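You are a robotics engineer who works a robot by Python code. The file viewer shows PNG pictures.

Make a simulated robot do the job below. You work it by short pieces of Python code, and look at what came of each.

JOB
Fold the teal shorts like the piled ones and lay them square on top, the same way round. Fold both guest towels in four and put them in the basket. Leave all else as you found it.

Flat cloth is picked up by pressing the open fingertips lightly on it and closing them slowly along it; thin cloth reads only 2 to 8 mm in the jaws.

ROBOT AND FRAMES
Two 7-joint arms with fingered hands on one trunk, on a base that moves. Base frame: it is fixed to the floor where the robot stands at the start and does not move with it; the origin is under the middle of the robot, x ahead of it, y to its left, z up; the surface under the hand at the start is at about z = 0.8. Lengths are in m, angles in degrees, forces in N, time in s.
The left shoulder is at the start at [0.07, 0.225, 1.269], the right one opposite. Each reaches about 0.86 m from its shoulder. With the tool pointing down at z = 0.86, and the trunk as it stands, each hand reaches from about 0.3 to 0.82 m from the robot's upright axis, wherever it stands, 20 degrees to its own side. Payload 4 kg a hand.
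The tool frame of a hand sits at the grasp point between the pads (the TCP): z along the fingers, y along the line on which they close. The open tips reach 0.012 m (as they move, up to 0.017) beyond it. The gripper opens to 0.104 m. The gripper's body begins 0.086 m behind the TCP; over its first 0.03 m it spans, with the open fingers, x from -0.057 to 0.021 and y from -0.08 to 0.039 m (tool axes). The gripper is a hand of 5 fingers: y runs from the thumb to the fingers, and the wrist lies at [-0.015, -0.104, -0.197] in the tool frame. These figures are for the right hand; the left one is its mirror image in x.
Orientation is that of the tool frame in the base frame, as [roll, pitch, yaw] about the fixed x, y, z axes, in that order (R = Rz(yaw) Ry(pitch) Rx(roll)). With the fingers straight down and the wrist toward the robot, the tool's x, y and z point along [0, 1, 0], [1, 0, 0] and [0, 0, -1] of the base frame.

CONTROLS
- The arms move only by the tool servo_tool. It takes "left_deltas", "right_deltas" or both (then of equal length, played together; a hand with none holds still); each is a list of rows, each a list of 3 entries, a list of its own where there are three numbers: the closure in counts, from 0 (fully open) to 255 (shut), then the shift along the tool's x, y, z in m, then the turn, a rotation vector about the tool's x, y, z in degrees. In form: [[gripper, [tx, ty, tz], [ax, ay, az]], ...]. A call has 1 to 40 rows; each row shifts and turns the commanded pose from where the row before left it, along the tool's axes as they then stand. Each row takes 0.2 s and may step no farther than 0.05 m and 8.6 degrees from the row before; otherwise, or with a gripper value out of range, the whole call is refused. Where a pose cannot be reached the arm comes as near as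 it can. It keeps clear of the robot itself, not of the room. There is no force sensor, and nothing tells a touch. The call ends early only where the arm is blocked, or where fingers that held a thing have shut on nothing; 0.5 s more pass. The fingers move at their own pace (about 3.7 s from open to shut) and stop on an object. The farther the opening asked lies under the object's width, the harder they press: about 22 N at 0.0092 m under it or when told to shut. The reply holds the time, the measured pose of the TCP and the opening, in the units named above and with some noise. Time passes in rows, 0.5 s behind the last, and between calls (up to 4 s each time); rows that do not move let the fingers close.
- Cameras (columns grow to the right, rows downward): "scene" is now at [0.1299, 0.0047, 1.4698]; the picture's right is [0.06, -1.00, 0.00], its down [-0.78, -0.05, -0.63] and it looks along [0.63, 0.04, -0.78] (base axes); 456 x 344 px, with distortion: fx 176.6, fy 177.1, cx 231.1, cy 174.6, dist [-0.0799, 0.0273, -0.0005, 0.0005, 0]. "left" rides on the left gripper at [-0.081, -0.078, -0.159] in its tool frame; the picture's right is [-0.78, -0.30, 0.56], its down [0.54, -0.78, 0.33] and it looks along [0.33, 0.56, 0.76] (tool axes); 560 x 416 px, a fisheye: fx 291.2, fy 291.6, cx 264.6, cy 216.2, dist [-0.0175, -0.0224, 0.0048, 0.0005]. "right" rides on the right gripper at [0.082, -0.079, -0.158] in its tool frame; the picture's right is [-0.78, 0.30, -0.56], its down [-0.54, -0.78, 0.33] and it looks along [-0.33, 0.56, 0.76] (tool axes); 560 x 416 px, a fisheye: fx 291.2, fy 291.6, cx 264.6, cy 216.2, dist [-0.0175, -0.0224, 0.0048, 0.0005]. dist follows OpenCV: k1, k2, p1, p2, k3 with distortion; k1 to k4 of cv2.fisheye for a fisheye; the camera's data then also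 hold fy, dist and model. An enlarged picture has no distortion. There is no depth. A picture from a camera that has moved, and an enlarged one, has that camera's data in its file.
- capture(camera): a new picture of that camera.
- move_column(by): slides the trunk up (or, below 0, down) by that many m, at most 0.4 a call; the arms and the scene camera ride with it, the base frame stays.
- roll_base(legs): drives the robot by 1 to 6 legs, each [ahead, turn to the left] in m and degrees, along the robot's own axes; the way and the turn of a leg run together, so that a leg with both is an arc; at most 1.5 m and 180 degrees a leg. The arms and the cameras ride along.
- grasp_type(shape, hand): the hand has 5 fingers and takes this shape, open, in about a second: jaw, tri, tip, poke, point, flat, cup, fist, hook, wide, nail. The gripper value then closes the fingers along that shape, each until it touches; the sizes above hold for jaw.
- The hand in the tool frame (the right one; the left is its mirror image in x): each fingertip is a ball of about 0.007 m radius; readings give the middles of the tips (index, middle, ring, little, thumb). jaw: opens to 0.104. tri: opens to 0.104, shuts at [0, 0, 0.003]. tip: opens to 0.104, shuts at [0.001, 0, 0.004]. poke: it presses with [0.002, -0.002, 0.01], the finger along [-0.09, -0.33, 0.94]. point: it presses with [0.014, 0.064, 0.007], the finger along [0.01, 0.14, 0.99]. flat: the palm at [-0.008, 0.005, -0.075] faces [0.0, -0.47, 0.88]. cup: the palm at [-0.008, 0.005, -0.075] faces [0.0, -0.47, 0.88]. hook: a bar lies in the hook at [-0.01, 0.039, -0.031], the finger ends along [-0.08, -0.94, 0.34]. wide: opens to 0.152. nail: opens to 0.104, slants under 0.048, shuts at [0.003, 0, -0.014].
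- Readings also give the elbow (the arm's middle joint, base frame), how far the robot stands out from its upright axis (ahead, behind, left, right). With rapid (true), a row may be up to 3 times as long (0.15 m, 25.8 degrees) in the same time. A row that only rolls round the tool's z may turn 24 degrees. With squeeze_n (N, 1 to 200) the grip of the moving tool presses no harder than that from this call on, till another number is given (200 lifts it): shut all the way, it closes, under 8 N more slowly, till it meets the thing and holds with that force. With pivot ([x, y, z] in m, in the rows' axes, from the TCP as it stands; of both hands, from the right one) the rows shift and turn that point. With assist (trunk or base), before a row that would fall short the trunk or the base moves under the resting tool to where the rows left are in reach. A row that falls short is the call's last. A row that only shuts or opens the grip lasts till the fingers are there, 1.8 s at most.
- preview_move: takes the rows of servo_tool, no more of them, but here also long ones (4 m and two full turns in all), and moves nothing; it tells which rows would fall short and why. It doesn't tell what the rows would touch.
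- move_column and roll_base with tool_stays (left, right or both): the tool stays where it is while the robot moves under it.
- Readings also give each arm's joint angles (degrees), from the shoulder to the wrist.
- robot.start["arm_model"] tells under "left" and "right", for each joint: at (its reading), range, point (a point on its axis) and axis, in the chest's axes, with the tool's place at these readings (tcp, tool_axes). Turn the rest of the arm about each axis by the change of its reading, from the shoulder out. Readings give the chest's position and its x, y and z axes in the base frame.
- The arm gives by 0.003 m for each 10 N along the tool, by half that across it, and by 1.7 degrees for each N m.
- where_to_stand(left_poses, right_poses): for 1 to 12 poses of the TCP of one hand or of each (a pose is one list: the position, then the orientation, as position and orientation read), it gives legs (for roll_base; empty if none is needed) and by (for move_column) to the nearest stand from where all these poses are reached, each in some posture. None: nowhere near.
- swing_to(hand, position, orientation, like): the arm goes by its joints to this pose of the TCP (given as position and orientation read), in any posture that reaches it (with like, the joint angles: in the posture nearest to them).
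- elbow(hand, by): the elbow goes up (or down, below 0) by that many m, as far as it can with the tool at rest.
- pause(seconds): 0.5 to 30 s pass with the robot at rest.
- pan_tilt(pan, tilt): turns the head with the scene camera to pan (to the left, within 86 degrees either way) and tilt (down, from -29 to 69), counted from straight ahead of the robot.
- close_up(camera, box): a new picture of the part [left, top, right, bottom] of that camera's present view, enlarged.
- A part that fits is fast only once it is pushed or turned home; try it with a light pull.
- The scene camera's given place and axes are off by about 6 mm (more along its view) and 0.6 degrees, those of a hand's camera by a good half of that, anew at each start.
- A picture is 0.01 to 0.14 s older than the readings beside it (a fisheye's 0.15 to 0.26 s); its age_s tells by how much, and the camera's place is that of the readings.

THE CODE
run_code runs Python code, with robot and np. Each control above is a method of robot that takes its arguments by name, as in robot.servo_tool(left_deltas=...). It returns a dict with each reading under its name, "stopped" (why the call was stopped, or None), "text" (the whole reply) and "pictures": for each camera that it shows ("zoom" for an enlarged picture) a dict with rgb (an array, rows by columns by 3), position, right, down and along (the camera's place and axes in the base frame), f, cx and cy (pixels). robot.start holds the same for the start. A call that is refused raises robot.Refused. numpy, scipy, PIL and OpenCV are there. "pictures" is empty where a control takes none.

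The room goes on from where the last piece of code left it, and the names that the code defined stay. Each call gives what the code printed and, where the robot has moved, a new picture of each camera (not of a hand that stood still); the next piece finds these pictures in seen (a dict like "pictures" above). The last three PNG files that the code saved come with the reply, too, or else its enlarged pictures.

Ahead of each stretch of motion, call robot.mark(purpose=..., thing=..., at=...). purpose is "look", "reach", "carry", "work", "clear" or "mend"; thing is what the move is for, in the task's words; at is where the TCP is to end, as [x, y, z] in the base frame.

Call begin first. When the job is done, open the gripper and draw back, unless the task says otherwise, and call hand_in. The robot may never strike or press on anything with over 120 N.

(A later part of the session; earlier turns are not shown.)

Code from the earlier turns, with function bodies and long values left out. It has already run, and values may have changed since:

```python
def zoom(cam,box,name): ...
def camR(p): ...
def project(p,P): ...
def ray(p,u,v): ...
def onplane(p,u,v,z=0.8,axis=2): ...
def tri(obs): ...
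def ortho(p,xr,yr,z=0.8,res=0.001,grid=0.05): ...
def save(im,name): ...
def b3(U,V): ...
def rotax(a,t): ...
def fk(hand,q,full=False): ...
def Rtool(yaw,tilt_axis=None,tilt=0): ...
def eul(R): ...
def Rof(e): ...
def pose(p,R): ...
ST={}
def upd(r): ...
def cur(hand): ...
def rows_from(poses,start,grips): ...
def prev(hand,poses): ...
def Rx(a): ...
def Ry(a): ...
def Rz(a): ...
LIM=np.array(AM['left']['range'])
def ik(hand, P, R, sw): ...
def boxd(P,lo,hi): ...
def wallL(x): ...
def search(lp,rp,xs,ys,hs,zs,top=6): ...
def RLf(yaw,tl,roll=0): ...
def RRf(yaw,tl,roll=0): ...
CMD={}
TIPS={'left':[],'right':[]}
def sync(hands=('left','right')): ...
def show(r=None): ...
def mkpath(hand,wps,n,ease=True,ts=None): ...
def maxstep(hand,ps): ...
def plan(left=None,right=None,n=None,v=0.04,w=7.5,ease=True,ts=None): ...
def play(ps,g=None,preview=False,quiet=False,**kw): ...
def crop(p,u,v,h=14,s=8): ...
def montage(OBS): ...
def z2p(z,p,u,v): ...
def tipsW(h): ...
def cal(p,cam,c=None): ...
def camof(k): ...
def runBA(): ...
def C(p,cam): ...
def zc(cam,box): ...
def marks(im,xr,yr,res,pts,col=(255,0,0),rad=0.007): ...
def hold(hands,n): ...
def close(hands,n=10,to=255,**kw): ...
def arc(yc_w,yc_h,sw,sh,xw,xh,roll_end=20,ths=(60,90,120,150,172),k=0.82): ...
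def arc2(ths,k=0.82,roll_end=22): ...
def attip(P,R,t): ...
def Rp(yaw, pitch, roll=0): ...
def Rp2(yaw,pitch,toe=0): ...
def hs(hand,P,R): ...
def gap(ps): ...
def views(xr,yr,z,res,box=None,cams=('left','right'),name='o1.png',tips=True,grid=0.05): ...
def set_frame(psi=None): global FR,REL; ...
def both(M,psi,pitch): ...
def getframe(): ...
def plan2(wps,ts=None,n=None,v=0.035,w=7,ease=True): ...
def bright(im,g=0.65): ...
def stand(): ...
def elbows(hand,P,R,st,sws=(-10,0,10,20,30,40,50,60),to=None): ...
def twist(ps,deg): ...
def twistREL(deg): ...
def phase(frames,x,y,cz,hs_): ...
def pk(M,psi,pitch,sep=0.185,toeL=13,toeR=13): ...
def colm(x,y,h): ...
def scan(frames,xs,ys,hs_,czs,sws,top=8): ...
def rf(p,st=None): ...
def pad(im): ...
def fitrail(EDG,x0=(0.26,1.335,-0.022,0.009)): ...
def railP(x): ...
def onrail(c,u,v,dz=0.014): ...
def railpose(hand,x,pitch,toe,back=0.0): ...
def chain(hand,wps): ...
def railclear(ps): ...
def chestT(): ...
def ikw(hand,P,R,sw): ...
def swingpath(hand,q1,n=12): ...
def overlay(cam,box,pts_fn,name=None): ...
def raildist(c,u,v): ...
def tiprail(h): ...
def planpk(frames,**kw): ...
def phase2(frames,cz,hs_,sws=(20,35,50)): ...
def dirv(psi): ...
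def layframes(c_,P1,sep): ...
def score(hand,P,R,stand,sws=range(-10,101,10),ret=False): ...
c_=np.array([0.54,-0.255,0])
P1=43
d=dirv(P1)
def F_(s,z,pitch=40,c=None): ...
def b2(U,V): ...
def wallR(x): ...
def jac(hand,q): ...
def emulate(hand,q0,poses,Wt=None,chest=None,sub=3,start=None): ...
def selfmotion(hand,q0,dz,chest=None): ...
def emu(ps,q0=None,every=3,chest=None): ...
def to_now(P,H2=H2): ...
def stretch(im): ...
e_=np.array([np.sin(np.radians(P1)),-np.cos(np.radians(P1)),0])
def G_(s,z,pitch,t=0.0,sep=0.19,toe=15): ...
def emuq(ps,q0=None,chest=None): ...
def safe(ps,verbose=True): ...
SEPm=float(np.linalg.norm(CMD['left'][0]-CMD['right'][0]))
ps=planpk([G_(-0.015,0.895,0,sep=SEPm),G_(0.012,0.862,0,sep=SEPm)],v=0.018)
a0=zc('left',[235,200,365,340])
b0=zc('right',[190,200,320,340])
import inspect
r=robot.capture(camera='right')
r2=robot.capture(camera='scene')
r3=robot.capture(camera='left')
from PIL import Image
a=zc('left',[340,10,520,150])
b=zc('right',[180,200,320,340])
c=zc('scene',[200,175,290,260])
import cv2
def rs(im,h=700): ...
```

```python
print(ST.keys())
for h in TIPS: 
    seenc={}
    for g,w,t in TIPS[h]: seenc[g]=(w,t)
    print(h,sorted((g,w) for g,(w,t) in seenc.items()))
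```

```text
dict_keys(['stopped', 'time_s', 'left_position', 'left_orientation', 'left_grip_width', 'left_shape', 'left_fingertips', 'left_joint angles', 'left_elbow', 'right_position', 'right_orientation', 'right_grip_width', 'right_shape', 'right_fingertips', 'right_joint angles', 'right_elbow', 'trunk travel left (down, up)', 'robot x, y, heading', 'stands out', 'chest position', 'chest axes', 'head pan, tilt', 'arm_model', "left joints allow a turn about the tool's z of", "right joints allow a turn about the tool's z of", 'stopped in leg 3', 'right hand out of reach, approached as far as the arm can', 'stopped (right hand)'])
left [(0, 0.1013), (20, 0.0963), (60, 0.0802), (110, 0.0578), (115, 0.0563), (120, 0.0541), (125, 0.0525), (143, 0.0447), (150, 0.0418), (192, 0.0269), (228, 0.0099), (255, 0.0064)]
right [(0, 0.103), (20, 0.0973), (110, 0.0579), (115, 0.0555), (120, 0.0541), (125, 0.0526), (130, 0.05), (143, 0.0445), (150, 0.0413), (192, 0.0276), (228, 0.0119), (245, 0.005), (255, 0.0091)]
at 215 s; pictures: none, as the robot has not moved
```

```python
PS2=P1-90
def H_(s,z,t=0,sep=0.17,pitch=0,tl=15,tr=15): return (c_+s*d+t*e_+[0,0,z],PS2,pitch,sep,tl,tr)
def scan(B,st,sws=range(-10,100,10)):
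    x,y,hh,cz=st; Rb=Rz(np.radians(hh)); o=np.array([x,y,cz]); out={}
    for h,(P,R) in B.items():
        ok=[]
        for sw in sws:
            s=ik(h,Rb.T@(P-o),Rb.T@R,sw)
            if s is None: continue
            q=s[0]; m=min((q-LIM[:,0]).min(),(LIM[:,1]-q).min()); E=Rb@s[1]+o
            cl=min(E[1]-wallR(E[0]),wallL(E[0])-E[1],0.755-E[0])
            if m>3 and cl>0.07: ok.append((sw,int(m),round(cl,2),int(q[5])))
        out[h]=ok
    return out
print(LIM.T, ST['right_joint angles'],ST['left_joint angles'])
for hh in (22.7,10,0,-10,-20,-30):
  for cz in (1.333,):
    o=scan(pk(*H_(-0.045,0.815,tl=5)),(0.078,-0.321,hh,cz)); print(hh,cz); print('  L',o['left']); print('  R',o['right'])
```

```text
[[ -66.  -23. -147.    2. -164. -115. -172.]
 [ 170.  147.  147.  144.  164.  115.  172.]] [33.0, 52.2, -64.2, 99.0, 45.7, -37.6, 13.7] [21.6, 10.3, -66.1, 99.8, -11.1, -87.4, 71.4]
22.7 1.333
  L [(0, 7, np.float64(0.48), -65), (10, 12, np.float64(0.45), -63), (20, 16, np.float64(0.43), -60), (30, 20, np.float64(0.4), -57), (40, 23, np.float64(0.38), -53), (50, 26, np.float64(0.36), -49), (60, 28, np.float64(0.34), -44), (70, 30, np.float64(0.33), -39), (80, 30, np.float64(0.32), -34), (90, 30, np.float64(0.31), -29)]
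  R [(-10, 16, np.float64(0.32), -80), (0, 24, np.float64(0.29), -86), (10, 22, np.float64(0.26), -92), (20, 17, np.float64(0.24), -97), (30, 13, np.float64(0.23), -101), (40, 10, np.float64(0.22), -104), (50, 8, np.float64(0.22), -106), (60, 6, np.float64(0.23), -108), (70, 7, np.float64(0.24), -107), (80, 8, np.float64(0.26), -106), (90, 10, np.float64(0.27), -104)]
10 1.333
  L [(-10, 9, np.float64(0.5), -71), (0, 15, np.float64(0.47), -68), (10, 21, np.float64(0.44), -65), (20, 27, np.float64(0.41), -62), (30, 32, np.float64(0.38), -58), (40, 37, np.float64(0.35), -53), (50, 41, np.float64(0.33), -49), (60, 44, np.float64(0.31), -44), (70, 46, np.float64(0.29), -39), (80, 47, np.float64(0.28), -33), (90, 47, np.float64(0.28), -28)]
  R [(-10, 14, np.float64(0.34), -78), (0, 20, np.float64(0.31), -84), (10, 25, np.float64(0.28), -89), (20, 20, np.float64(0.26), -94), (30, 16, np.float64(0.24), -98), (40, 12, np.float64(0.23), -102), (50, 10, np.float64(0.22), -104), (60, 9, np.float64(0.22), -105), (70, 9, np.float64(0.23), -105), (80, 10, np.float64(0.24), -104), (90, 13, np.float64(0.26), -101)]
0 1.333
  L [(-10, 14, np.float64(0.5), -72), (0, 20, np.float64(0.47), -69), (10, 27, np.float64(0.43), -66), (20, 33, np.float64(0.39), -62), (30, 40, np.float64(0.36), -58), (40, 45, np.float64(0.33), -53), (50, 50, np.float64(0.31), -48), (60, 54, np.float64(0.29), -43), (70, 56, np.float64(0.27), -38), (80, 56, np.float64(0.27), -32), (90, 54, np.float64(0.26), -27)]
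  R [(-10, 11, np.float64(0.35), -76), (0, 16, np.float64(0.32), -82), (10, 22, np.float64(0.29), -87), (20, 22, np.float64(0.27), -92), (30, 19, np.float64(0.25), -95), (40, 15, np.float64(0.24), -99), (50, 13, np.float64(0.23), -101), (60, 12, np.float64(0.22), -102), (70, 12, np.float64(0.23), -102), (80, 13, np.float64(0.23), -101), (90, 15, np.float64(0.25), -99)]
-10 1.333
  L [(-10, 17, np.float64(0.5), -73), (0, 24, np.float64(0.46), -70), (10, 31, np.float64(0.42), -66), (20, 38, np.float64(0.39), -61), (30, 45, np.float64(0.35), -57), (40, 48, np.float64(0.32), -52), (50, 48, np.float64(0.3), -47), (60, 48, np.float64(0.28), -41), (70, 48, np.float64(0.26), -36), (80, 48, np.float64(0.26), -31), (90, 48, np.float64(0.26), -26)]
  R [(-10, 7, np.float64(0.37), -73), (0, 13, np.float64(0.34), -79), (10, 17, np.float64(0.31), -84), (20, 21, np.float64(0.29), -88), (30, 22, np.float64(0.27), -92), (40, 19, np.float64(0.25), -95), (50, 17, np.float64(0.24), -97), (60, 16, np.float64(0.23), -98), (70, 16, np.float64(0.23), -98), (80, 17, np.float64(0.23), -97), (90, 19, np.float64(0.24), -95)]
-20 1.333
  L [(-10, 18, np.float64(0.5), -74), (0, 25, np.float64(0.46), -70), (10, 32, np.float64(0.42), -65), (20, 40, np.float64(0.38), -60), (30, 42, np.float64(0.35), -55), (40, 42, np.float64(0.32), -50), (50, 42, np.float64(0.29), -45), (60, 42, np.float64(0.27), -39), (70, 42, np.float64(0.26), -34), (80, 42, np.float64(0.25), -29), (90, 42, np.float64(0.25), -25)]
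  R [(-10, 4, np.float64(0.39), -70), (0, 9, np.float64(0.36), -75), (10, 12, np.float64(0.33), -80), (20, 16, np.float64(0.3), -84), (30, 18, np.float64(0.28), -88), (40, 20, np.float64(0.26), -91), (50, 21, np.float64(0.25), -93), (60, 20, np.float64(0.24), -94), (70, 20, np.float64(0.23), -94), (80, 19, np.float64(0.23), -93), (90, 17, np.float64(0.24), -91)]
-30 1.333
  L [(-10, 17, np.float64(0.51), -74), (0, 24, np.float64(0.47), -69), (10, 31, np.float64(0.43), -64), (20, 38, np.float64(0.39), -59), (30, 38, np.float64(0.35), -54), (40, 38, np.float64(0.32), -48), (50, 38, np.float64(0.3), -42), (60, 38, np.float64(0.28), -37), (70, 38, np.float64(0.26), -31), (80, 38, np.float64(0.26), -26), (90, 38, np.float64(0.26), -23)]
  R [(0, 5, np.float64(0.38), -72), (10, 8, np.float64(0.35), -77), (20, 10, np.float64(0.32), -81), (30, 12, np.float64(0.3), -84), (40, 14, np.float64(0.28), -86), (50, 14, np.float64(0.26), -88), (60, 14, np.float64(0.25), -89), (70, 13, np.float64(0.25), -89), (80, 11, np.float64(0.24), -89), (90, 9, np.float64(0.25), -87)]
at 215 s; pictures: none, as the robot has not moved
```

```python
Bq=pk(*G_(0.032,0.826,0,sep=SEPm)); Bq2=pk(*G_(0.048,0.832,0,sep=SEPm)); Bq3=pk(*G_(0.045,0.875,0,sep=SEPm))
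Hh=pk(*H_(-0.026,0.865,sep=0.184,tl=2,tr=15))
print(Hh['left'][0],Hh['right'][0])
psR=plan(right=[Bq['right'],Bq2['right']],n=7)
CMD0=dict(CMD)
full={'right':psR['right'],'left':[CMD['left']]*7}
CMD['right']=psR['right'][-1]
ps2=plan(left=[Hh['left']],right=[(Bq3['right'][0],Rtool(140)),Hh['right']])
CMD.update(CMD0)
full={h:full[h]+ps2[h] for h in full}
print(len(full['left']),gap(full))
print(safe(full))
emu(full)
elbows('right',*Hh['right'],stand(),sws=(0,20,40,60,80))
```

```text
[ 0.58826934 -0.20998811  0.865     ] [ 0.45370026 -0.33547581  0.865     ]
24 [ 0.028  0.03   0.034  0.037  0.038  0.04   0.041  0.037  0.034  0.034
  0.032  0.029  0.026  0.022  0.016  0.008 -0.001 -0.012 -0.025 -0.039
 -0.043 -0.029 -0.016 -0.005]
right elbow clearance to centre 0.16 end [ 0.302 -0.596  1.025] [   3.   24.  -53.  118.  -20. -112.  102.]
left elbow clearance to centre 0.21 end [0.281 0.05  1.129] [ 51.  10. -80.  70.  63. -44. -16.]
hand gap -0.043
False
right end q [   3.   24.  -53.  118.  -20. -112.  102.] elbow end [ 0.302 -0.596  1.025] y range -0.677 -0.596 zmin 1.025 limit margin 3.0
left end q [ 51.  10. -80.  70.  63. -44. -17.] elbow end [0.281 0.05  1.129] y range 0.004 0.062 zmin 1.03 limit margin 28.0
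0 [-17.   0. -28. 118. -44. -94.  74.] E [ 0.154 -0.522  1.012] 
20 [  -8.   14.  -40.  118.  -32. -105.   88.] E [ 0.231 -0.572  1.01 ] 
40 [   5.   25.  -56.  118.  -17. -113.  105.] E [ 0.316 -0.599  1.029] 
60 [  23.   32.  -75.  118.   -0. -116.  124.] E [ 0.4   -0.601  1.067] 
80 [  42.   33.  -97.  118.   17. -113.  143.] E [ 0.471 -0.576  1.119]
at 215 s; pictures: scene
```

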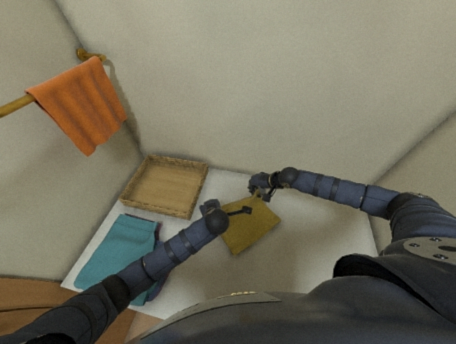

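```python
def fr(s,z,psi,sep,tl,tr,t=0): return (c_+s*d+t*e_+[0,0,z],psi,0,sep,tl,tr)
CMD0=dict(CMD)
psR=plan(right=[Bq['right'],Bq2['right']],n=8)
CMD['right']=psR['right'][-1]
fs=[fr(0.035,0.866,P1-8,0.205,15,15),fr(0.0,0.875,P1-45,0.225,10,18),fr(-0.042,0.862,PS2,0.22,-2,27)]
ps2=planpk(fs)
CMD.update(CMD0)
full={'right':psR['right']+ps2['right'],'left':[CMD['left']]*8+ps2['left']}
print(len(full['left']),gap(full))
print(safe(full)); emu(full); print(full['left'][-1][0],full['right'][-1][0])
```

```text
24 [0.028 0.03  0.032 0.035 0.037 0.039 0.04  0.041 0.036 0.033 0.033 0.031
 0.035 0.041 0.048 0.055 0.055 0.052 0.048 0.045 0.044 0.045 0.047 0.05 ]
right elbow clearance to centre 0.122 end [ 0.279 -0.643  1.039] [  -5.   30.  -53.  125.  -23. -103.   95.]
left elbow clearance to centre 0.21 end [0.276 0.048 1.122] [ 49.  10. -78.  71.  57. -44. -11.]
True
right end q [  -5.   30.  -53.  125.  -23. -103.   95.] elbow end [ 0.279 -0.643  1.039] y range -0.711 -0.643 zmin 1.039 limit margin 12.0
left end q [ 49.  10. -78.  71.  57. -44. -11.] elbow end [0.275 0.048 1.121] y range 0.004 0.087 zmin 1.03 limit margin 28.0
[ 0.58973205 -0.20862411  0.862     ] [ 0.42883424 -0.35866375  0.862     ]
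at 215 s; pictures: scene
```

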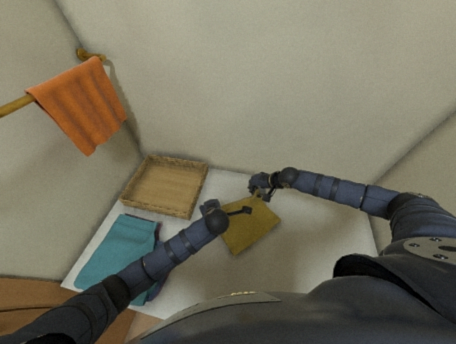

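```python
CMD0=dict(CMD)
psR=plan(right=[Bq['right'],Bq2['right']],n=10,ts=[0.42,1])
CMD['right']=psR['right'][-1]
ps2=planpk(fs)
CMD.update(CMD0)
full={'right':psR['right']+ps2['right'],'left':[CMD['left']]*10+ps2['left']}
n=len(full['left'])
gR=np.interp(np.arange(1,n+1),[0,3.5,10,14],[228,228,140,110]); gL=np.interp(np.arange(1,n+1),[0,10,18],[228,228,130])
if safe(full):
    robot.mark(purpose='mend',thing='yellow guest towel: lay the hem corner back',at=Bq2['right'][0].round(3).tolist())
    play({h:p[:10] for h,p in full.items()},g={'right':gR[:10],'left':gL[:10]},quiet=True)
    robot.mark(purpose='reach',thing='yellow guest towel, centre line',at=full['left'][-1][0].round(3).tolist())
    play({h:p[10:] for h,p in full.items()},g={'right':gR[10:],'left':gL[10:]})
    pics=views((0.33,0.72),(-0.48,-0.06),0.808,0.0008,box=[190,170,310,270])
```

```text
right elbow clearance to centre 0.122 end [ 0.279 -0.643  1.039] [  -5.   30.  -53.  125.  -23. -103.   95.]
left elbow clearance to centre 0.21 end [0.276 0.048 1.122] [ 49.  10. -78.  71.  57. -44. -11.]
left [ 0.5902 -0.2086  0.8618] [-179.6, 0.0, 45.1] w 0.0491 g 130 err mm [ 0.5  0.  -0.2] q [49.6, 9.6, -78.1, 70.6, 57.5, -44.4, -10.6] elb [0.277, 0.047, 1.123]
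right [ 0.4292 -0.3588  0.8622] [179.9, 0.1, 70.1] w 0.0584 g 110 err mm [ 0.4 -0.1  0.2] q [-3.8, 30.8, -54.1, 125.0, -22.8, -103.5, 96.2] elb [0.284, -0.644, 1.041]
base [0.0784, -0.3213, 22.7] chest [0.0797, -0.318, 1.3327] t 220.6
at 221 s; pictures: scene, right, left, o1.png
```

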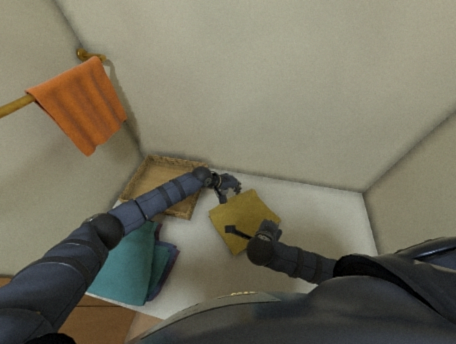

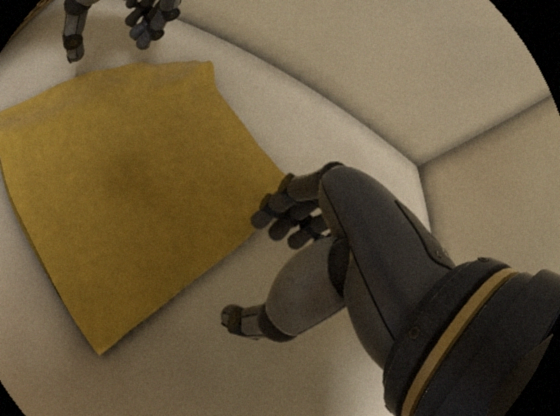

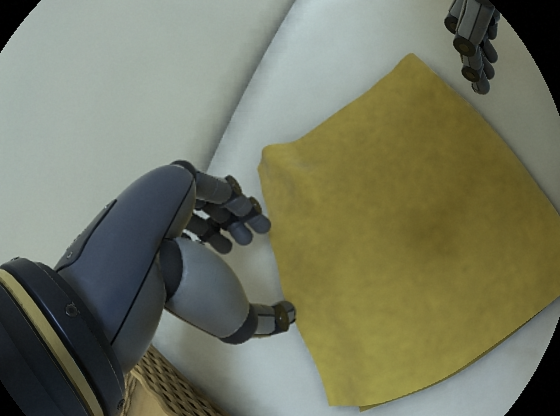

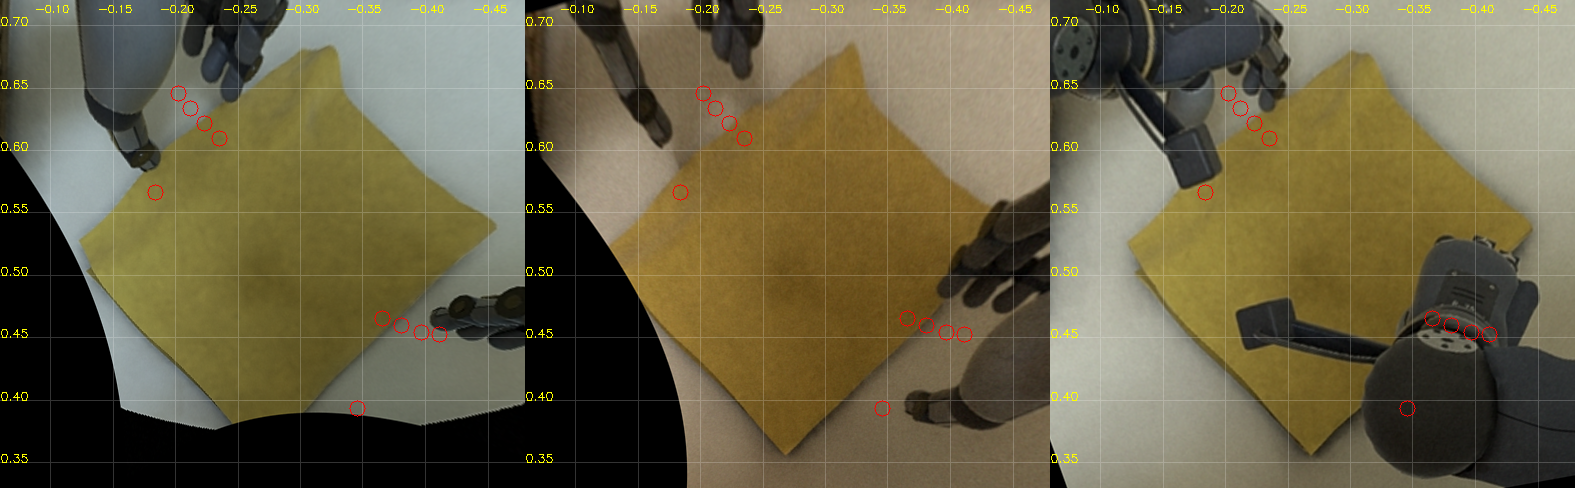

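```python
def orthoST(p,sr,tr,z=0.808,res=0.0005,grid=0.02,c0=None,dd=None,ee=None,pts=()):
    c0=c_ if c0 is None else c0; dd=d if dd is None else dd; ee=e_ if ee is None else ee
    ss=np.arange(sr[1],sr[0],-res); tt=np.arange(tr[0],tr[1],res)
    S,T=np.meshgrid(ss,tt,indexing='ij')
    Pw=c0[None]+S.reshape(-1,1)*dd+T.reshape(-1,1)*ee; Pw[:,2]=z
    uv=project(p,Pw).astype(np.float32)
    im=np.ascontiguousarray(cv2.remap(p['rgb'],uv[:,0].reshape(S.shape),uv[:,1].reshape(S.shape),cv2.INTER_CUBIC))
    ov=im.copy()
    for s in np.arange(np.ceil(sr[0]/grid)*grid,sr[1],grid): i=int(round((sr[1]-s)/res)); cv2.line(ov,(0,i),(im.shape[1],i),(255,255,255),1)
    for t in np.arange(np.ceil(tr[0]/grid)*grid,tr[1],grid): j=int(round((t-tr[0])/res)); cv2.line(ov,(j,0),(j,im.shape[0]),(255,255,255),1)
    im=cv2.addWeighted(im,0.88,ov,0.12,0)
    for s in np.arange(np.ceil(sr[0]/grid)*grid,sr[1],grid): cv2.putText(im,'%d'%round(s*100),(0,int((sr[1]-s)/res)+4),0,0.4,(255,0,0),1)
    for t in np.arange(np.ceil(tr[0]/grid)*grid,tr[1],grid): cv2.putText(im,'%d'%round(t*100),(int((t-tr[0])/res)-8,12),0,0.4,(255,0,0),1)
    for P in pts:
        v=np.array(P)-c0; cv2.circle(im,(int((v@ee-tr[0])/res),int((sr[1]-v@dd)/res)),int(0.007/res),(255,0,0),1)
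    return im
def stv(P): v=np.array(P)-c_; return np.round([v@d,v@e_,P[2]],4)
def look(sr=(-0.18,0.12),tr=(-0.16,0.16),z=0.808,box=(195,175,300,265),name='o1.png',res=0.0006):
    T=np.vstack([tipsW('left'),tipsW('right')])
    pics=[C(robot.capture(camera=c)['pictures'][c],c) for c in ('left','right')]+[C(zc('scene',list(box)),'scene')]
    save(np.hstack([orthoST(dict(p,rgb=stretch(p['rgb'])),sr,tr,z,res,pts=T) for p in pics]),name); return pics
pics=look()
a=zc('left',[230,110,370,250]); b=zc('right',[100,30,240,150]); a2=zc('left',[280,310,420,415])
save(np.hstack([rs(stretch(a['rgb']),600),rs(stretch(b['rgb']),600)]),'a.png'); save(rs(stretch(a2['rgb']),600),'b.png')
```

```text
at 221 s; pictures: o1.png, a.png, b.png
```

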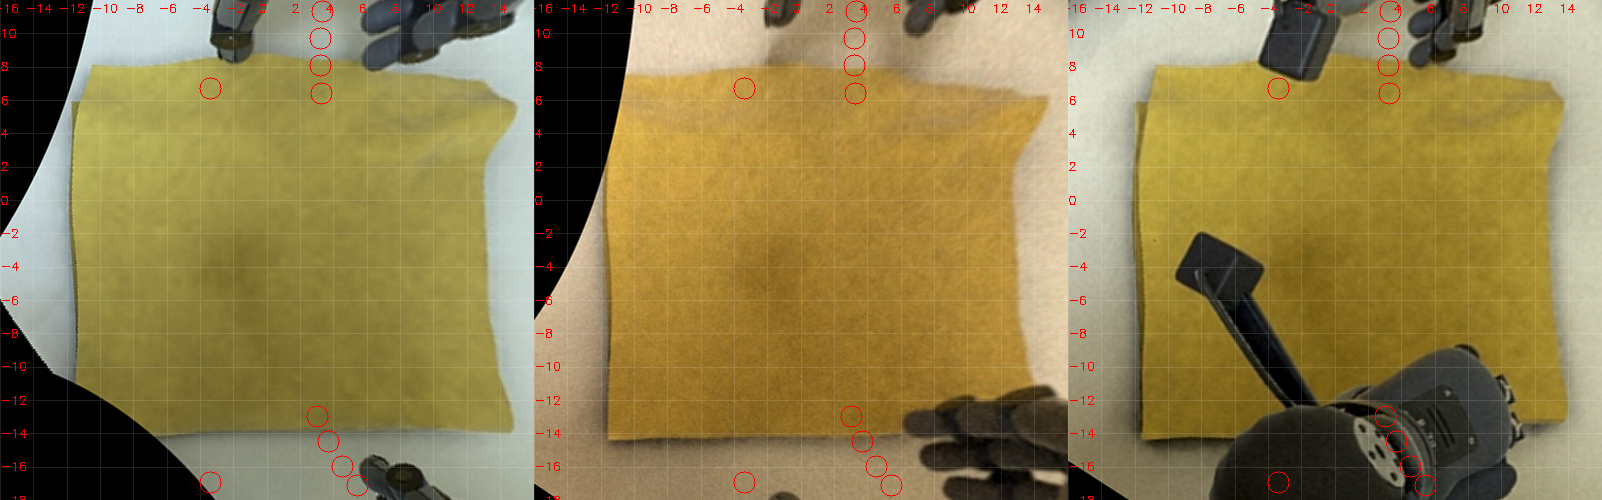

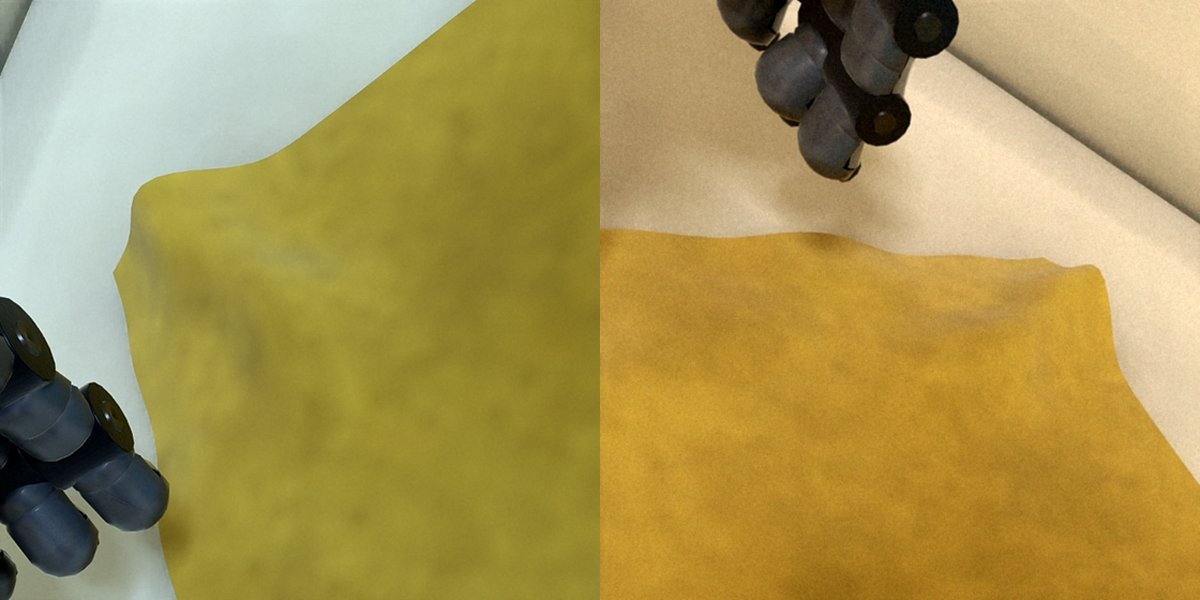

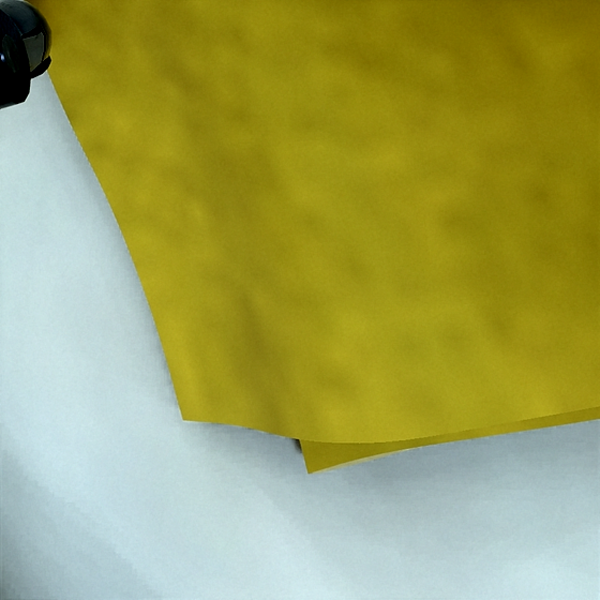

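```python
def Lp(s,z,t=0.006,toe=-3): return (c_+s*d+t*e_+[0,0,z],Rtool(90+PS2-toe))
robot.mark(purpose='mend',thing='yellow guest towel: level the hems',at=Lp(0.075,0.812)[0].round(3).tolist())
ps=plan(left=[Lp(0.075,0.825),Lp(0.075,0.812)],n=7,ts=[0.6,1])
print(gap(ps).min())
play(ps,quiet=True)
print([stv(p) for p in tipsW('left')])
close(['left'],n=12,quiet=True)
play(plan(left=[Lp(0.068,0.838)],n=5))
pics=look()
b=zc('right',[20,10,200,150]); save(rs(stretch(b['rgb']),700),'a.png')
```

```text
0.052
[array([0.0717, 0.0379, 0.8113]), array([0.0889, 0.0386, 0.8106]), array([0.1052, 0.038 , 0.8154]), array([0.1211, 0.0391, 0.8279]), array([ 0.074, -0.027,  0.812])]
left [ 0.5939 -0.2126  0.8378] [-179.8, 0.1, 46.1] w 0.0048 g 255 err mm [ 0.1  0.4 -0.2] q [47.6, 7.2, -77.7, 65.4, 56.9, -41.6, -12.6] elb [0.276, 0.032, 1.113]
right [ 0.4294 -0.3586  0.8626] [179.9, 0.1, 70.2] w 0.0584 g 110 err mm [0.6 0.1 0.6] q [-3.8, 30.8, -54.0, 125.1, -22.7, -103.5, 96.1] elb [0.284, -0.644, 1.041]
base [0.0784, -0.3213, 22.7] chest [0.0797, -0.3177, 1.3328] t 227.1
at 227 s; pictures: scene, left, o1.png, a.png
```

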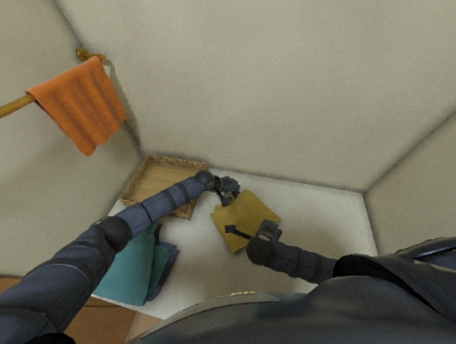

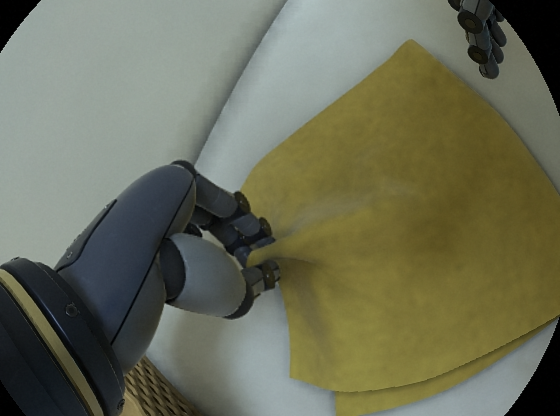

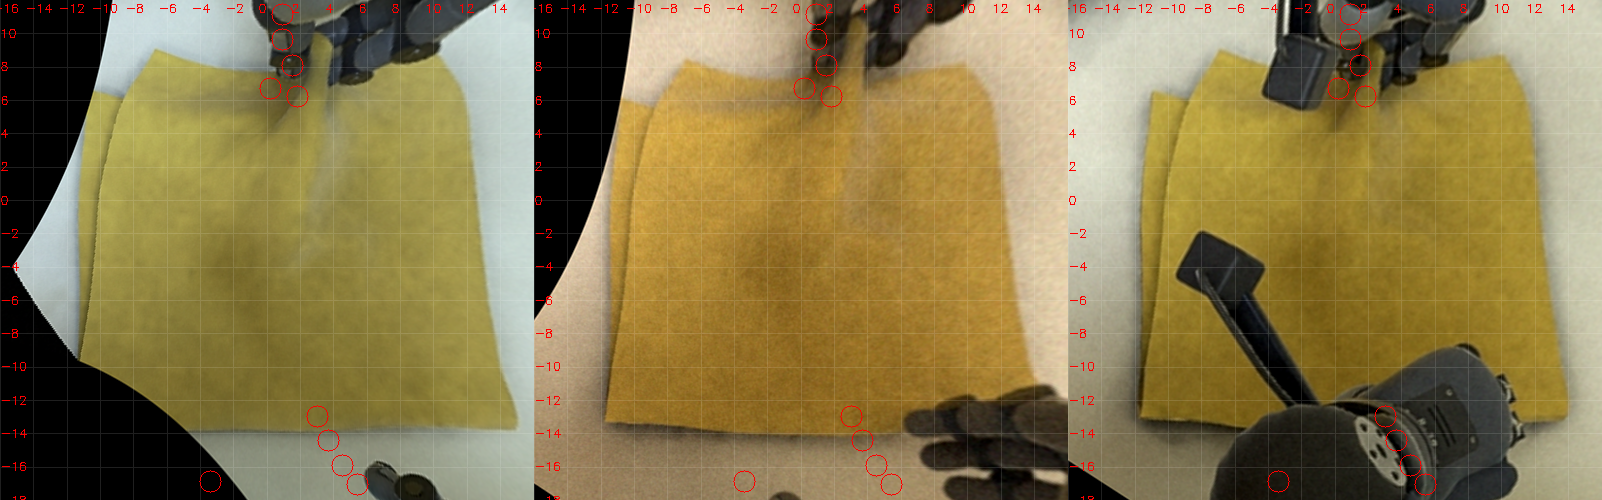

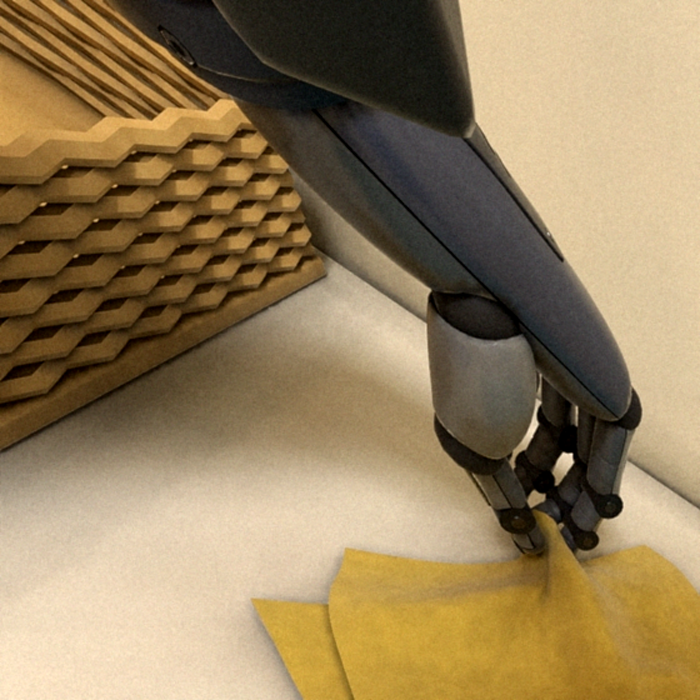

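```python
robot.mark(purpose='mend',thing='yellow guest towel: level the hems',at=Lp(0.038,0.85)[0].round(3).tolist())
ps=plan(left=[Lp(0.056,0.853),Lp(0.038,0.85)],n=6)
print(gap(ps).min())
play(ps)
pics=look()
b=zc('right',[0,20,300,380]); save(rs(stretch(b['rgb']),800),'a.png')
```

```text
0.026
left [ 0.5724 -0.233   0.8505] [-179.8, 0.1, 46.1] w 0.0018 g 255 err mm [0.5 0.5 0.5] q [46.3, 8.6, -78.1, 73.3, 50.4, -44.6, -4.6] elb [0.268, 0.037, 1.108]
right [ 0.4295 -0.3587  0.8625] [179.9, 0.1, 70.2] w 0.0584 g 110 err mm [ 0.7 -0.   0.5] q [-3.8, 30.8, -54.0, 125.1, -22.7, -103.5, 96.1] elb [0.284, -0.644, 1.041]
base [0.0784, -0.3213, 22.7] chest [0.0798, -0.3178, 1.3328] t 229.0
at 230 s; pictures: scene, left, o1.png, a.png
```

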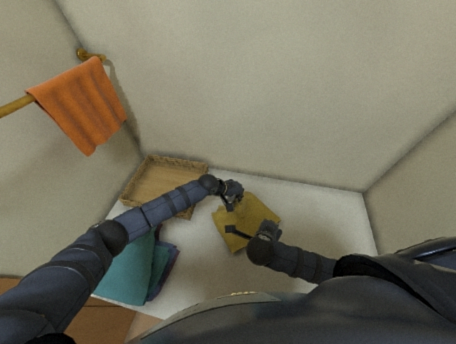

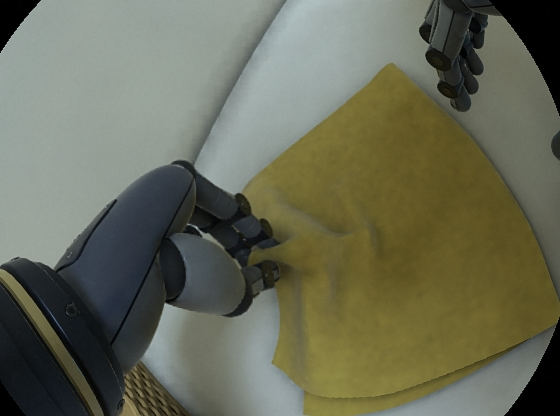

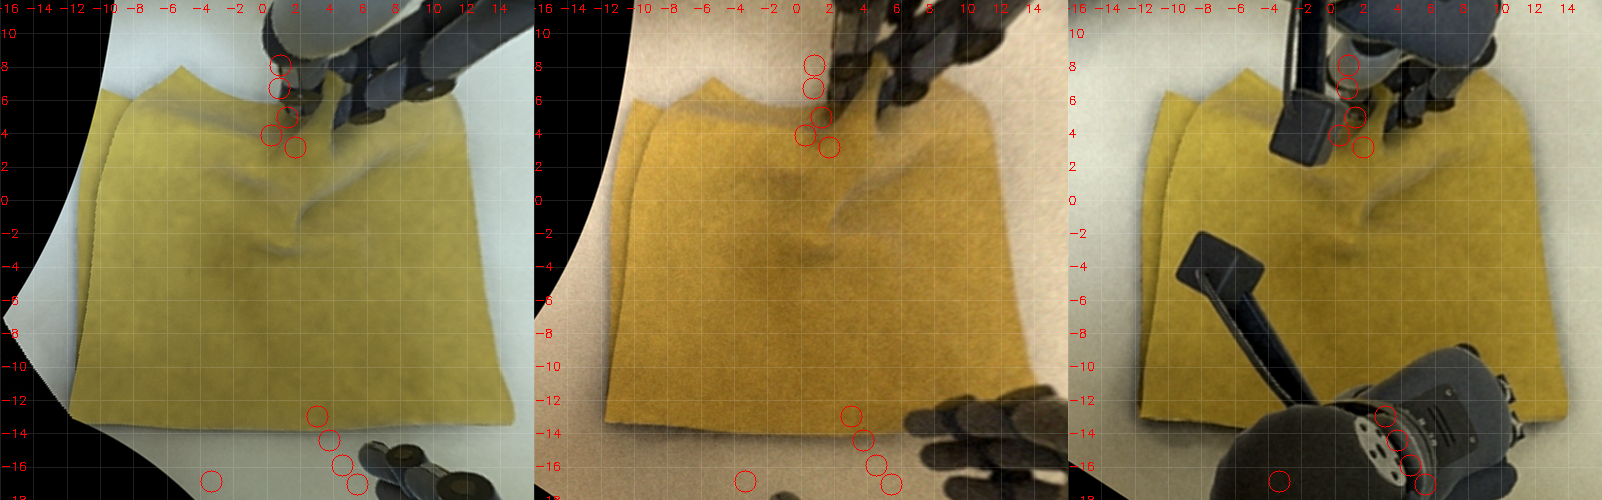

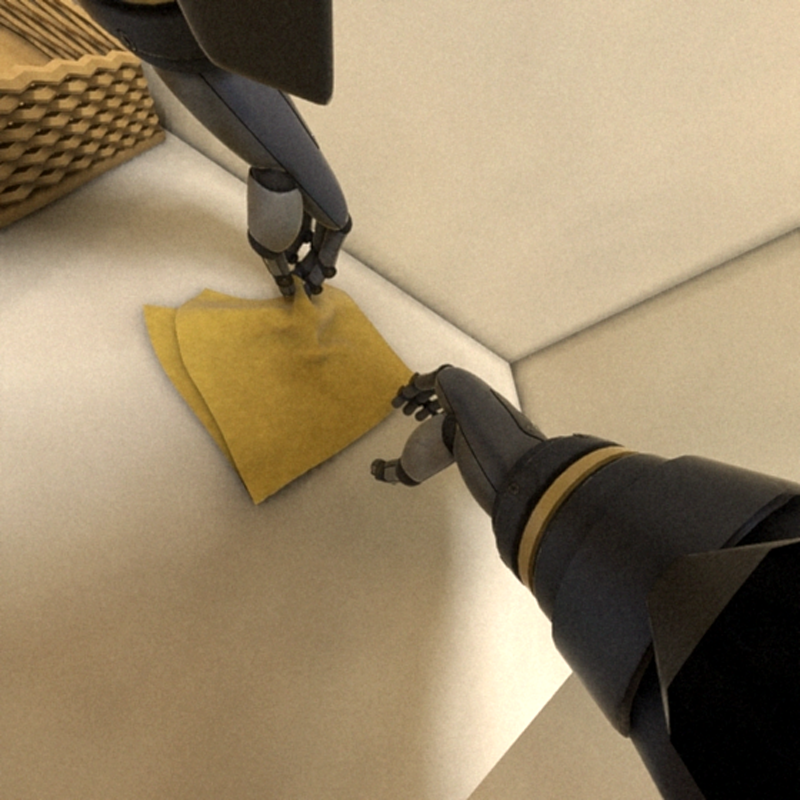

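```python
TR0=np.array([[0.006,0.059,0.003],[-0.011,0.059,0.004],[-0.028,0.06,0],[-0.043,0.057,-0.019],[0,-0.06,0.002]])
def tipsAt(h,g):
    c=[(abs(gg-g),i) for i,(gg,w,t) in enumerate(TIPS[h])]; return TIPS[h][min(c)[1]]
print(tipsAt('right',0)); print(tipsAt('right',20)); print(tipsAt('right',110))
```

```text
(0, 0.103, [[0.0061, 0.0576, 0.0031], [-0.0108, 0.0592, 0.004], [-0.0281, 0.0601, 0.0008], [-0.0432, 0.0558, -0.0182], [0.0, -0.06, 0.0026]])
(20, 0.0975, [[0.0053, 0.053, 0.0047], [-0.0107, 0.0563, 0.0041], [-0.0285, 0.0565, -0.0005], [-0.043, 0.0538, -0.0181], [-0.0002, -0.0554, 0.0029]])
(110, 0.0579, [[0.0061, 0.0364, 0.004], [-0.0106, 0.0366, 0.0041], [-0.0273, 0.0367, -0.0004], [-0.0424, 0.0402, -0.0121], [-0.0009, -0.0368, 0.0032]])
at 230 s; pictures: none, as the robot has not moved
```

```python
TR0=np.array(tipsAt('right',0)[2])
def Rdrag(s,zt,toe,roll,t=0.008):
    best=None
    for pit in np.arange(-12,12,0.1):
        R=Rtool(90+PS2+toe)@Ry(np.radians(roll))@Rx(np.radians(pit)); W=TR0@R.T
        e=abs(W[:4,2].min()-W[4,2])
        if best is None or e<best[0]: best=(e,R,W,pit)
    e,R,W,pit=best; k=W[:4,2].argmin(); mid=(W[k]+W[4])/2
    return (c_+s*d+t*e_+[0,0,zt]-mid,R),W,k,pit
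Lpin=Lp(0.050,0.8145)
for toe in (10,15,20,25):
  for roll in (-15,-20,-25,-30):
    (P,R),W,k,pit=Rdrag(-0.098,0.8125,toe,roll)
    print(toe,roll,round(pit,1),k,'gap',gap({'left':[Lpin],'right':[(P,R)]}),'thumb',stv(P+W[4]),'fing',stv(P+W[k]),'up',np.round(-R[:,2]@d,2))
```

```text
10 -15 -1.0 0 gap [-0.016] thumb [-0.1113 -0.0494  0.8125] fing [-0.0847  0.0654  0.8125] up 0.25
10 -20 -1.3 0 gap [-0.025] thumb [-0.1114 -0.0493  0.8125] fing [-0.0846  0.0653  0.8125] up 0.33
10 -25 -1.6 0 gap [-0.034] thumb [-0.1115 -0.0493  0.8125] fing [-0.0845  0.0653  0.8125] up 0.41
10 -30 -2.0 0 gap [-0.037] thumb [-0.1117 -0.0493  0.8125] fing [-0.0843  0.0653  0.8125] up 0.49
15 -15 -1.0 0 gap [-0.013] thumb [-0.1163 -0.048   0.8125] fing [-0.0797  0.064   0.8125] up 0.25
15 -20 -1.3 0 gap [-0.02] thumb [-0.1163 -0.0479  0.8125] fing [-0.0797  0.0639  0.8125] up 0.32
15 -25 -1.6 0 gap [-0.029] thumb [-0.1165 -0.0479  0.8125] fing [-0.0795  0.0639  0.8125] up 0.4
15 -30 -2.0 0 gap [-0.033] thumb [-0.1166 -0.0479  0.8125] fing [-0.0794  0.0639  0.8125] up 0.47
20 -15 -1.0 0 gap [-0.007] thumb [-0.1211 -0.0462  0.8125] fing [-0.0749  0.0622  0.8125] up 0.24
20 -20 -1.3 0 gap [-0.014] thumb [-0.1211 -0.0461  0.8125] fing [-0.0749  0.0621  0.8125] up 0.31
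20 -25 -1.6 0 gap [-0.023] thumb [-0.1213 -0.0461  0.8125] fing [-0.0747  0.0621  0.8125] up 0.39
20 -30 -2.0 0 gap [-0.029] thumb [-0.1214 -0.046   0.8125] fing [-0.0746  0.062   0.8125] up 0.46
25 -15 -1.0 0 gap [0.] thumb [-0.1257 -0.044   0.8125] fing [-0.0703  0.06    0.8125] up 0.23
25 -20 -1.3 0 gap [-0.008] thumb [-0.1258 -0.0439  0.8125] fing [-0.0702  0.0599  0.8125] up 0.3
25 -25 -1.6 0 gap [-0.017] thumb [-0.1259 -0.0439  0.8125] fing [-0.0701  0.0599  0.8125] up 0.37
25 -30 -2.0 0 gap [-0.023] thumb [-0.126  -0.0438  0.8125] fing [-0.07    0.0598  0.8125] up 0.44
at 230 s; pictures: none, as the robot has not moved
```

```python
for toe in (10,15,20,25):
  for roll in (15,20,25,30):
    (P,R),W,k,pit=Rdrag(-0.098,0.8125,toe,roll)
    print(toe,roll,round(pit,1),k,'gap',gap({'left':[Lpin],'right':[(P,R)]}),'thumb',stv(P+W[4]),'fing',stv(P+W[k]),'z',(P+W)[:,2].round(4),'up',np.round(-R[:,2]@d,2))
```

```text
10 15 -2.7 2 gap [-0.017] thumb [-0.0941 -0.0536  0.8125] fing [-0.1019  0.0696  0.8125] z [0.819  0.8138 0.8125 0.8267 0.8125] up -0.26
10 20 -4.0 2 gap [-0.004] thumb [-0.0937 -0.0535  0.8125] fing [-0.1023  0.0695  0.8125] z [0.8219 0.8153 0.8125 0.8248 0.8125] up -0.35
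10 25 -5.4 2 gap [0.01] thumb [-0.0931 -0.0535  0.8125] fing [-0.1029  0.0695  0.8125] z [0.8247 0.8168 0.8125 0.8229 0.8125] up -0.43
10 30 -6.9 2 gap [0.024] thumb [-0.0924 -0.0534  0.8125] fing [-0.1036  0.0694  0.8125] z [0.8274 0.8183 0.8125 0.8208 0.8125] up -0.51
15 15 -2.7 2 gap [-0.01] thumb [-0.0995 -0.0537  0.8125] fing [-0.0965  0.0697  0.8125] z [0.819  0.8138 0.8125 0.8267 0.8125] up -0.26
15 20 -4.0 2 gap [0.004] thumb [-0.0991 -0.0537  0.8125] fing [-0.0969  0.0697  0.8125] z [0.8219 0.8153 0.8125 0.8248 0.8125] up -0.35
15 25 -5.4 2 gap [0.018] thumb [-0.0985 -0.0537  0.8125] fing [-0.0975  0.0697  0.8125] z [0.8247 0.8168 0.8125 0.8229 0.8125] up -0.43
15 30 -6.9 2 gap [0.032] thumb [-0.0977 -0.0537  0.8125] fing [-0.0983  0.0697  0.8125] z [0.8274 0.8183 0.8125 0.8208 0.8125] up -0.51
20 15 -2.7 2 gap [-0.001] thumb [-0.1048 -0.0533  0.8125] fing [-0.0912  0.0693  0.8125] z [0.819  0.8138 0.8125 0.8267 0.8125] up -0.26
20 20 -4.0 2 gap [0.012] thumb [-0.1044 -0.0533  0.8125] fing [-0.0916  0.0693  0.8125] z [0.8219 0.8153 0.8125 0.8248 0.8125] up -0.34
20 25 -5.4 2 gap [0.026] thumb [-0.1039 -0.0534  0.8125] fing [-0.0921  0.0694  0.8125] z [0.8247 0.8168 0.8125 0.8229 0.8125] up -0.43
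20 30 -6.9 2 gap [0.04] thumb [-0.1031 -0.0535  0.8125] fing [-0.0929  0.0695  0.8125] z [0.8274 0.8183 0.8125 0.8208 0.8125] up -0.51
25 15 -2.7 2 gap [0.007] thumb [-0.1102 -0.0525  0.8125] fing [-0.0858  0.0685  0.8125] z [0.819  0.8138 0.8125 0.8267 0.8125] up -0.25
25 20 -4.0 2 gap [0.02] thumb [-0.1097 -0.0525  0.8125] fing [-0.0863  0.0685  0.8125] z [0.8219 0.8153 0.8125 0.8248 0.8125] up -0.34
25 25 -5.4 2 gap [0.034] thumb [-0.1092 -0.0527  0.8125] fing [-0.0868  0.0687  0.8125] z [0.8247 0.8168 0.8125 0.8229 0.8125] up -0.42
25 30 -6.9 2 gap [0.048] thumb [-0.1084 -0.0528  0.8125] fing [-0.0876  0.0688  0.8125] z [0.8274 0.8183 0.8125 0.8208 0.8125] up -0.5
at 230 s; pictures: none, as the robot has not moved
```

```python
RD=lambda s,z: Rdrag(s,z,15,25)[0]
ps=plan(left=[Lp(0.046,0.832),Lp(0.051,0.8145)],right=[RD(-0.098,0.835),RD(-0.093,0.8125)],n=11,ts=[0.65,1])
print(gap(ps))
if safe(ps):
    robot.mark(purpose='mend',thing='yellow guest towel: smooth the top layer into the fold',at=RD(-0.119,0.8125)[0].round(3).tolist())
    play(ps,g={'right':np.interp(np.arange(1,12),[0,8],[110,0])},quiet=True)
    print([stv(p) for p in tipsW('right')],[stv(p) for p in tipsW('left')])
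    play(plan(right=[RD(-0.119,0.8125)],n=7))
    pics=look()
    b=zc('left',[200,0,560,415]); save(rs(stretch(b['rgb']),800),'a.png')
```

```text
[0.022 0.017 0.013 0.01  0.009 0.012 0.016 0.015 0.014 0.014 0.014]
left elbow clearance to centre 0.282 end [0.269 0.023 1.102] [ 45.   6. -79.  64.  54. -39. -12.]
right elbow clearance to centre 0.187 end [ 0.263 -0.627  1.03 ] [ -6.  26. -52. 110. -38. -83. 125.]
[array([-0.0613,  0.0592,  0.8262]), array([-0.0758,  0.0647,  0.8175]), array([-0.0919,  0.0695,  0.8129]), array([-0.1144,  0.0705,  0.8244]), array([-0.0941, -0.0522,  0.8136])] [array([0.0437, 0.0181, 0.8122]), array([0.0617, 0.0132, 0.8131]), array([0.0792, 0.0074, 0.8173]), array([0.0932, 0.0091, 0.8295]), array([0.0511, 0.0034, 0.8165])]
left [ 0.5819 -0.225   0.817 ] [179.9, 0.2, 46.0] w 0.0014 g 255 err mm [ 0.5 -0.4  2.5] q [45.7, 6.3, -79.6, 64.3, 55.0, -38.8, -11.3] elb [0.271, 0.024, 1.105]
right [ 0.465  -0.3318  0.8209] [174.8, -25.0, 58.0] w 0.1016 g 0 err mm [ 0.4 -0.1  0.9] q [-9.4, 28.7, -52.8, 112.4, -39.2, -83.0, 126.9] elb [0.253, -0.646, 1.038]
base [0.0784, -0.3213, 22.7] chest [0.0791, -0.3178, 1.3328] t 235.1
at 235 s; pictures: scene, right, left, o1.png, a.png
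```

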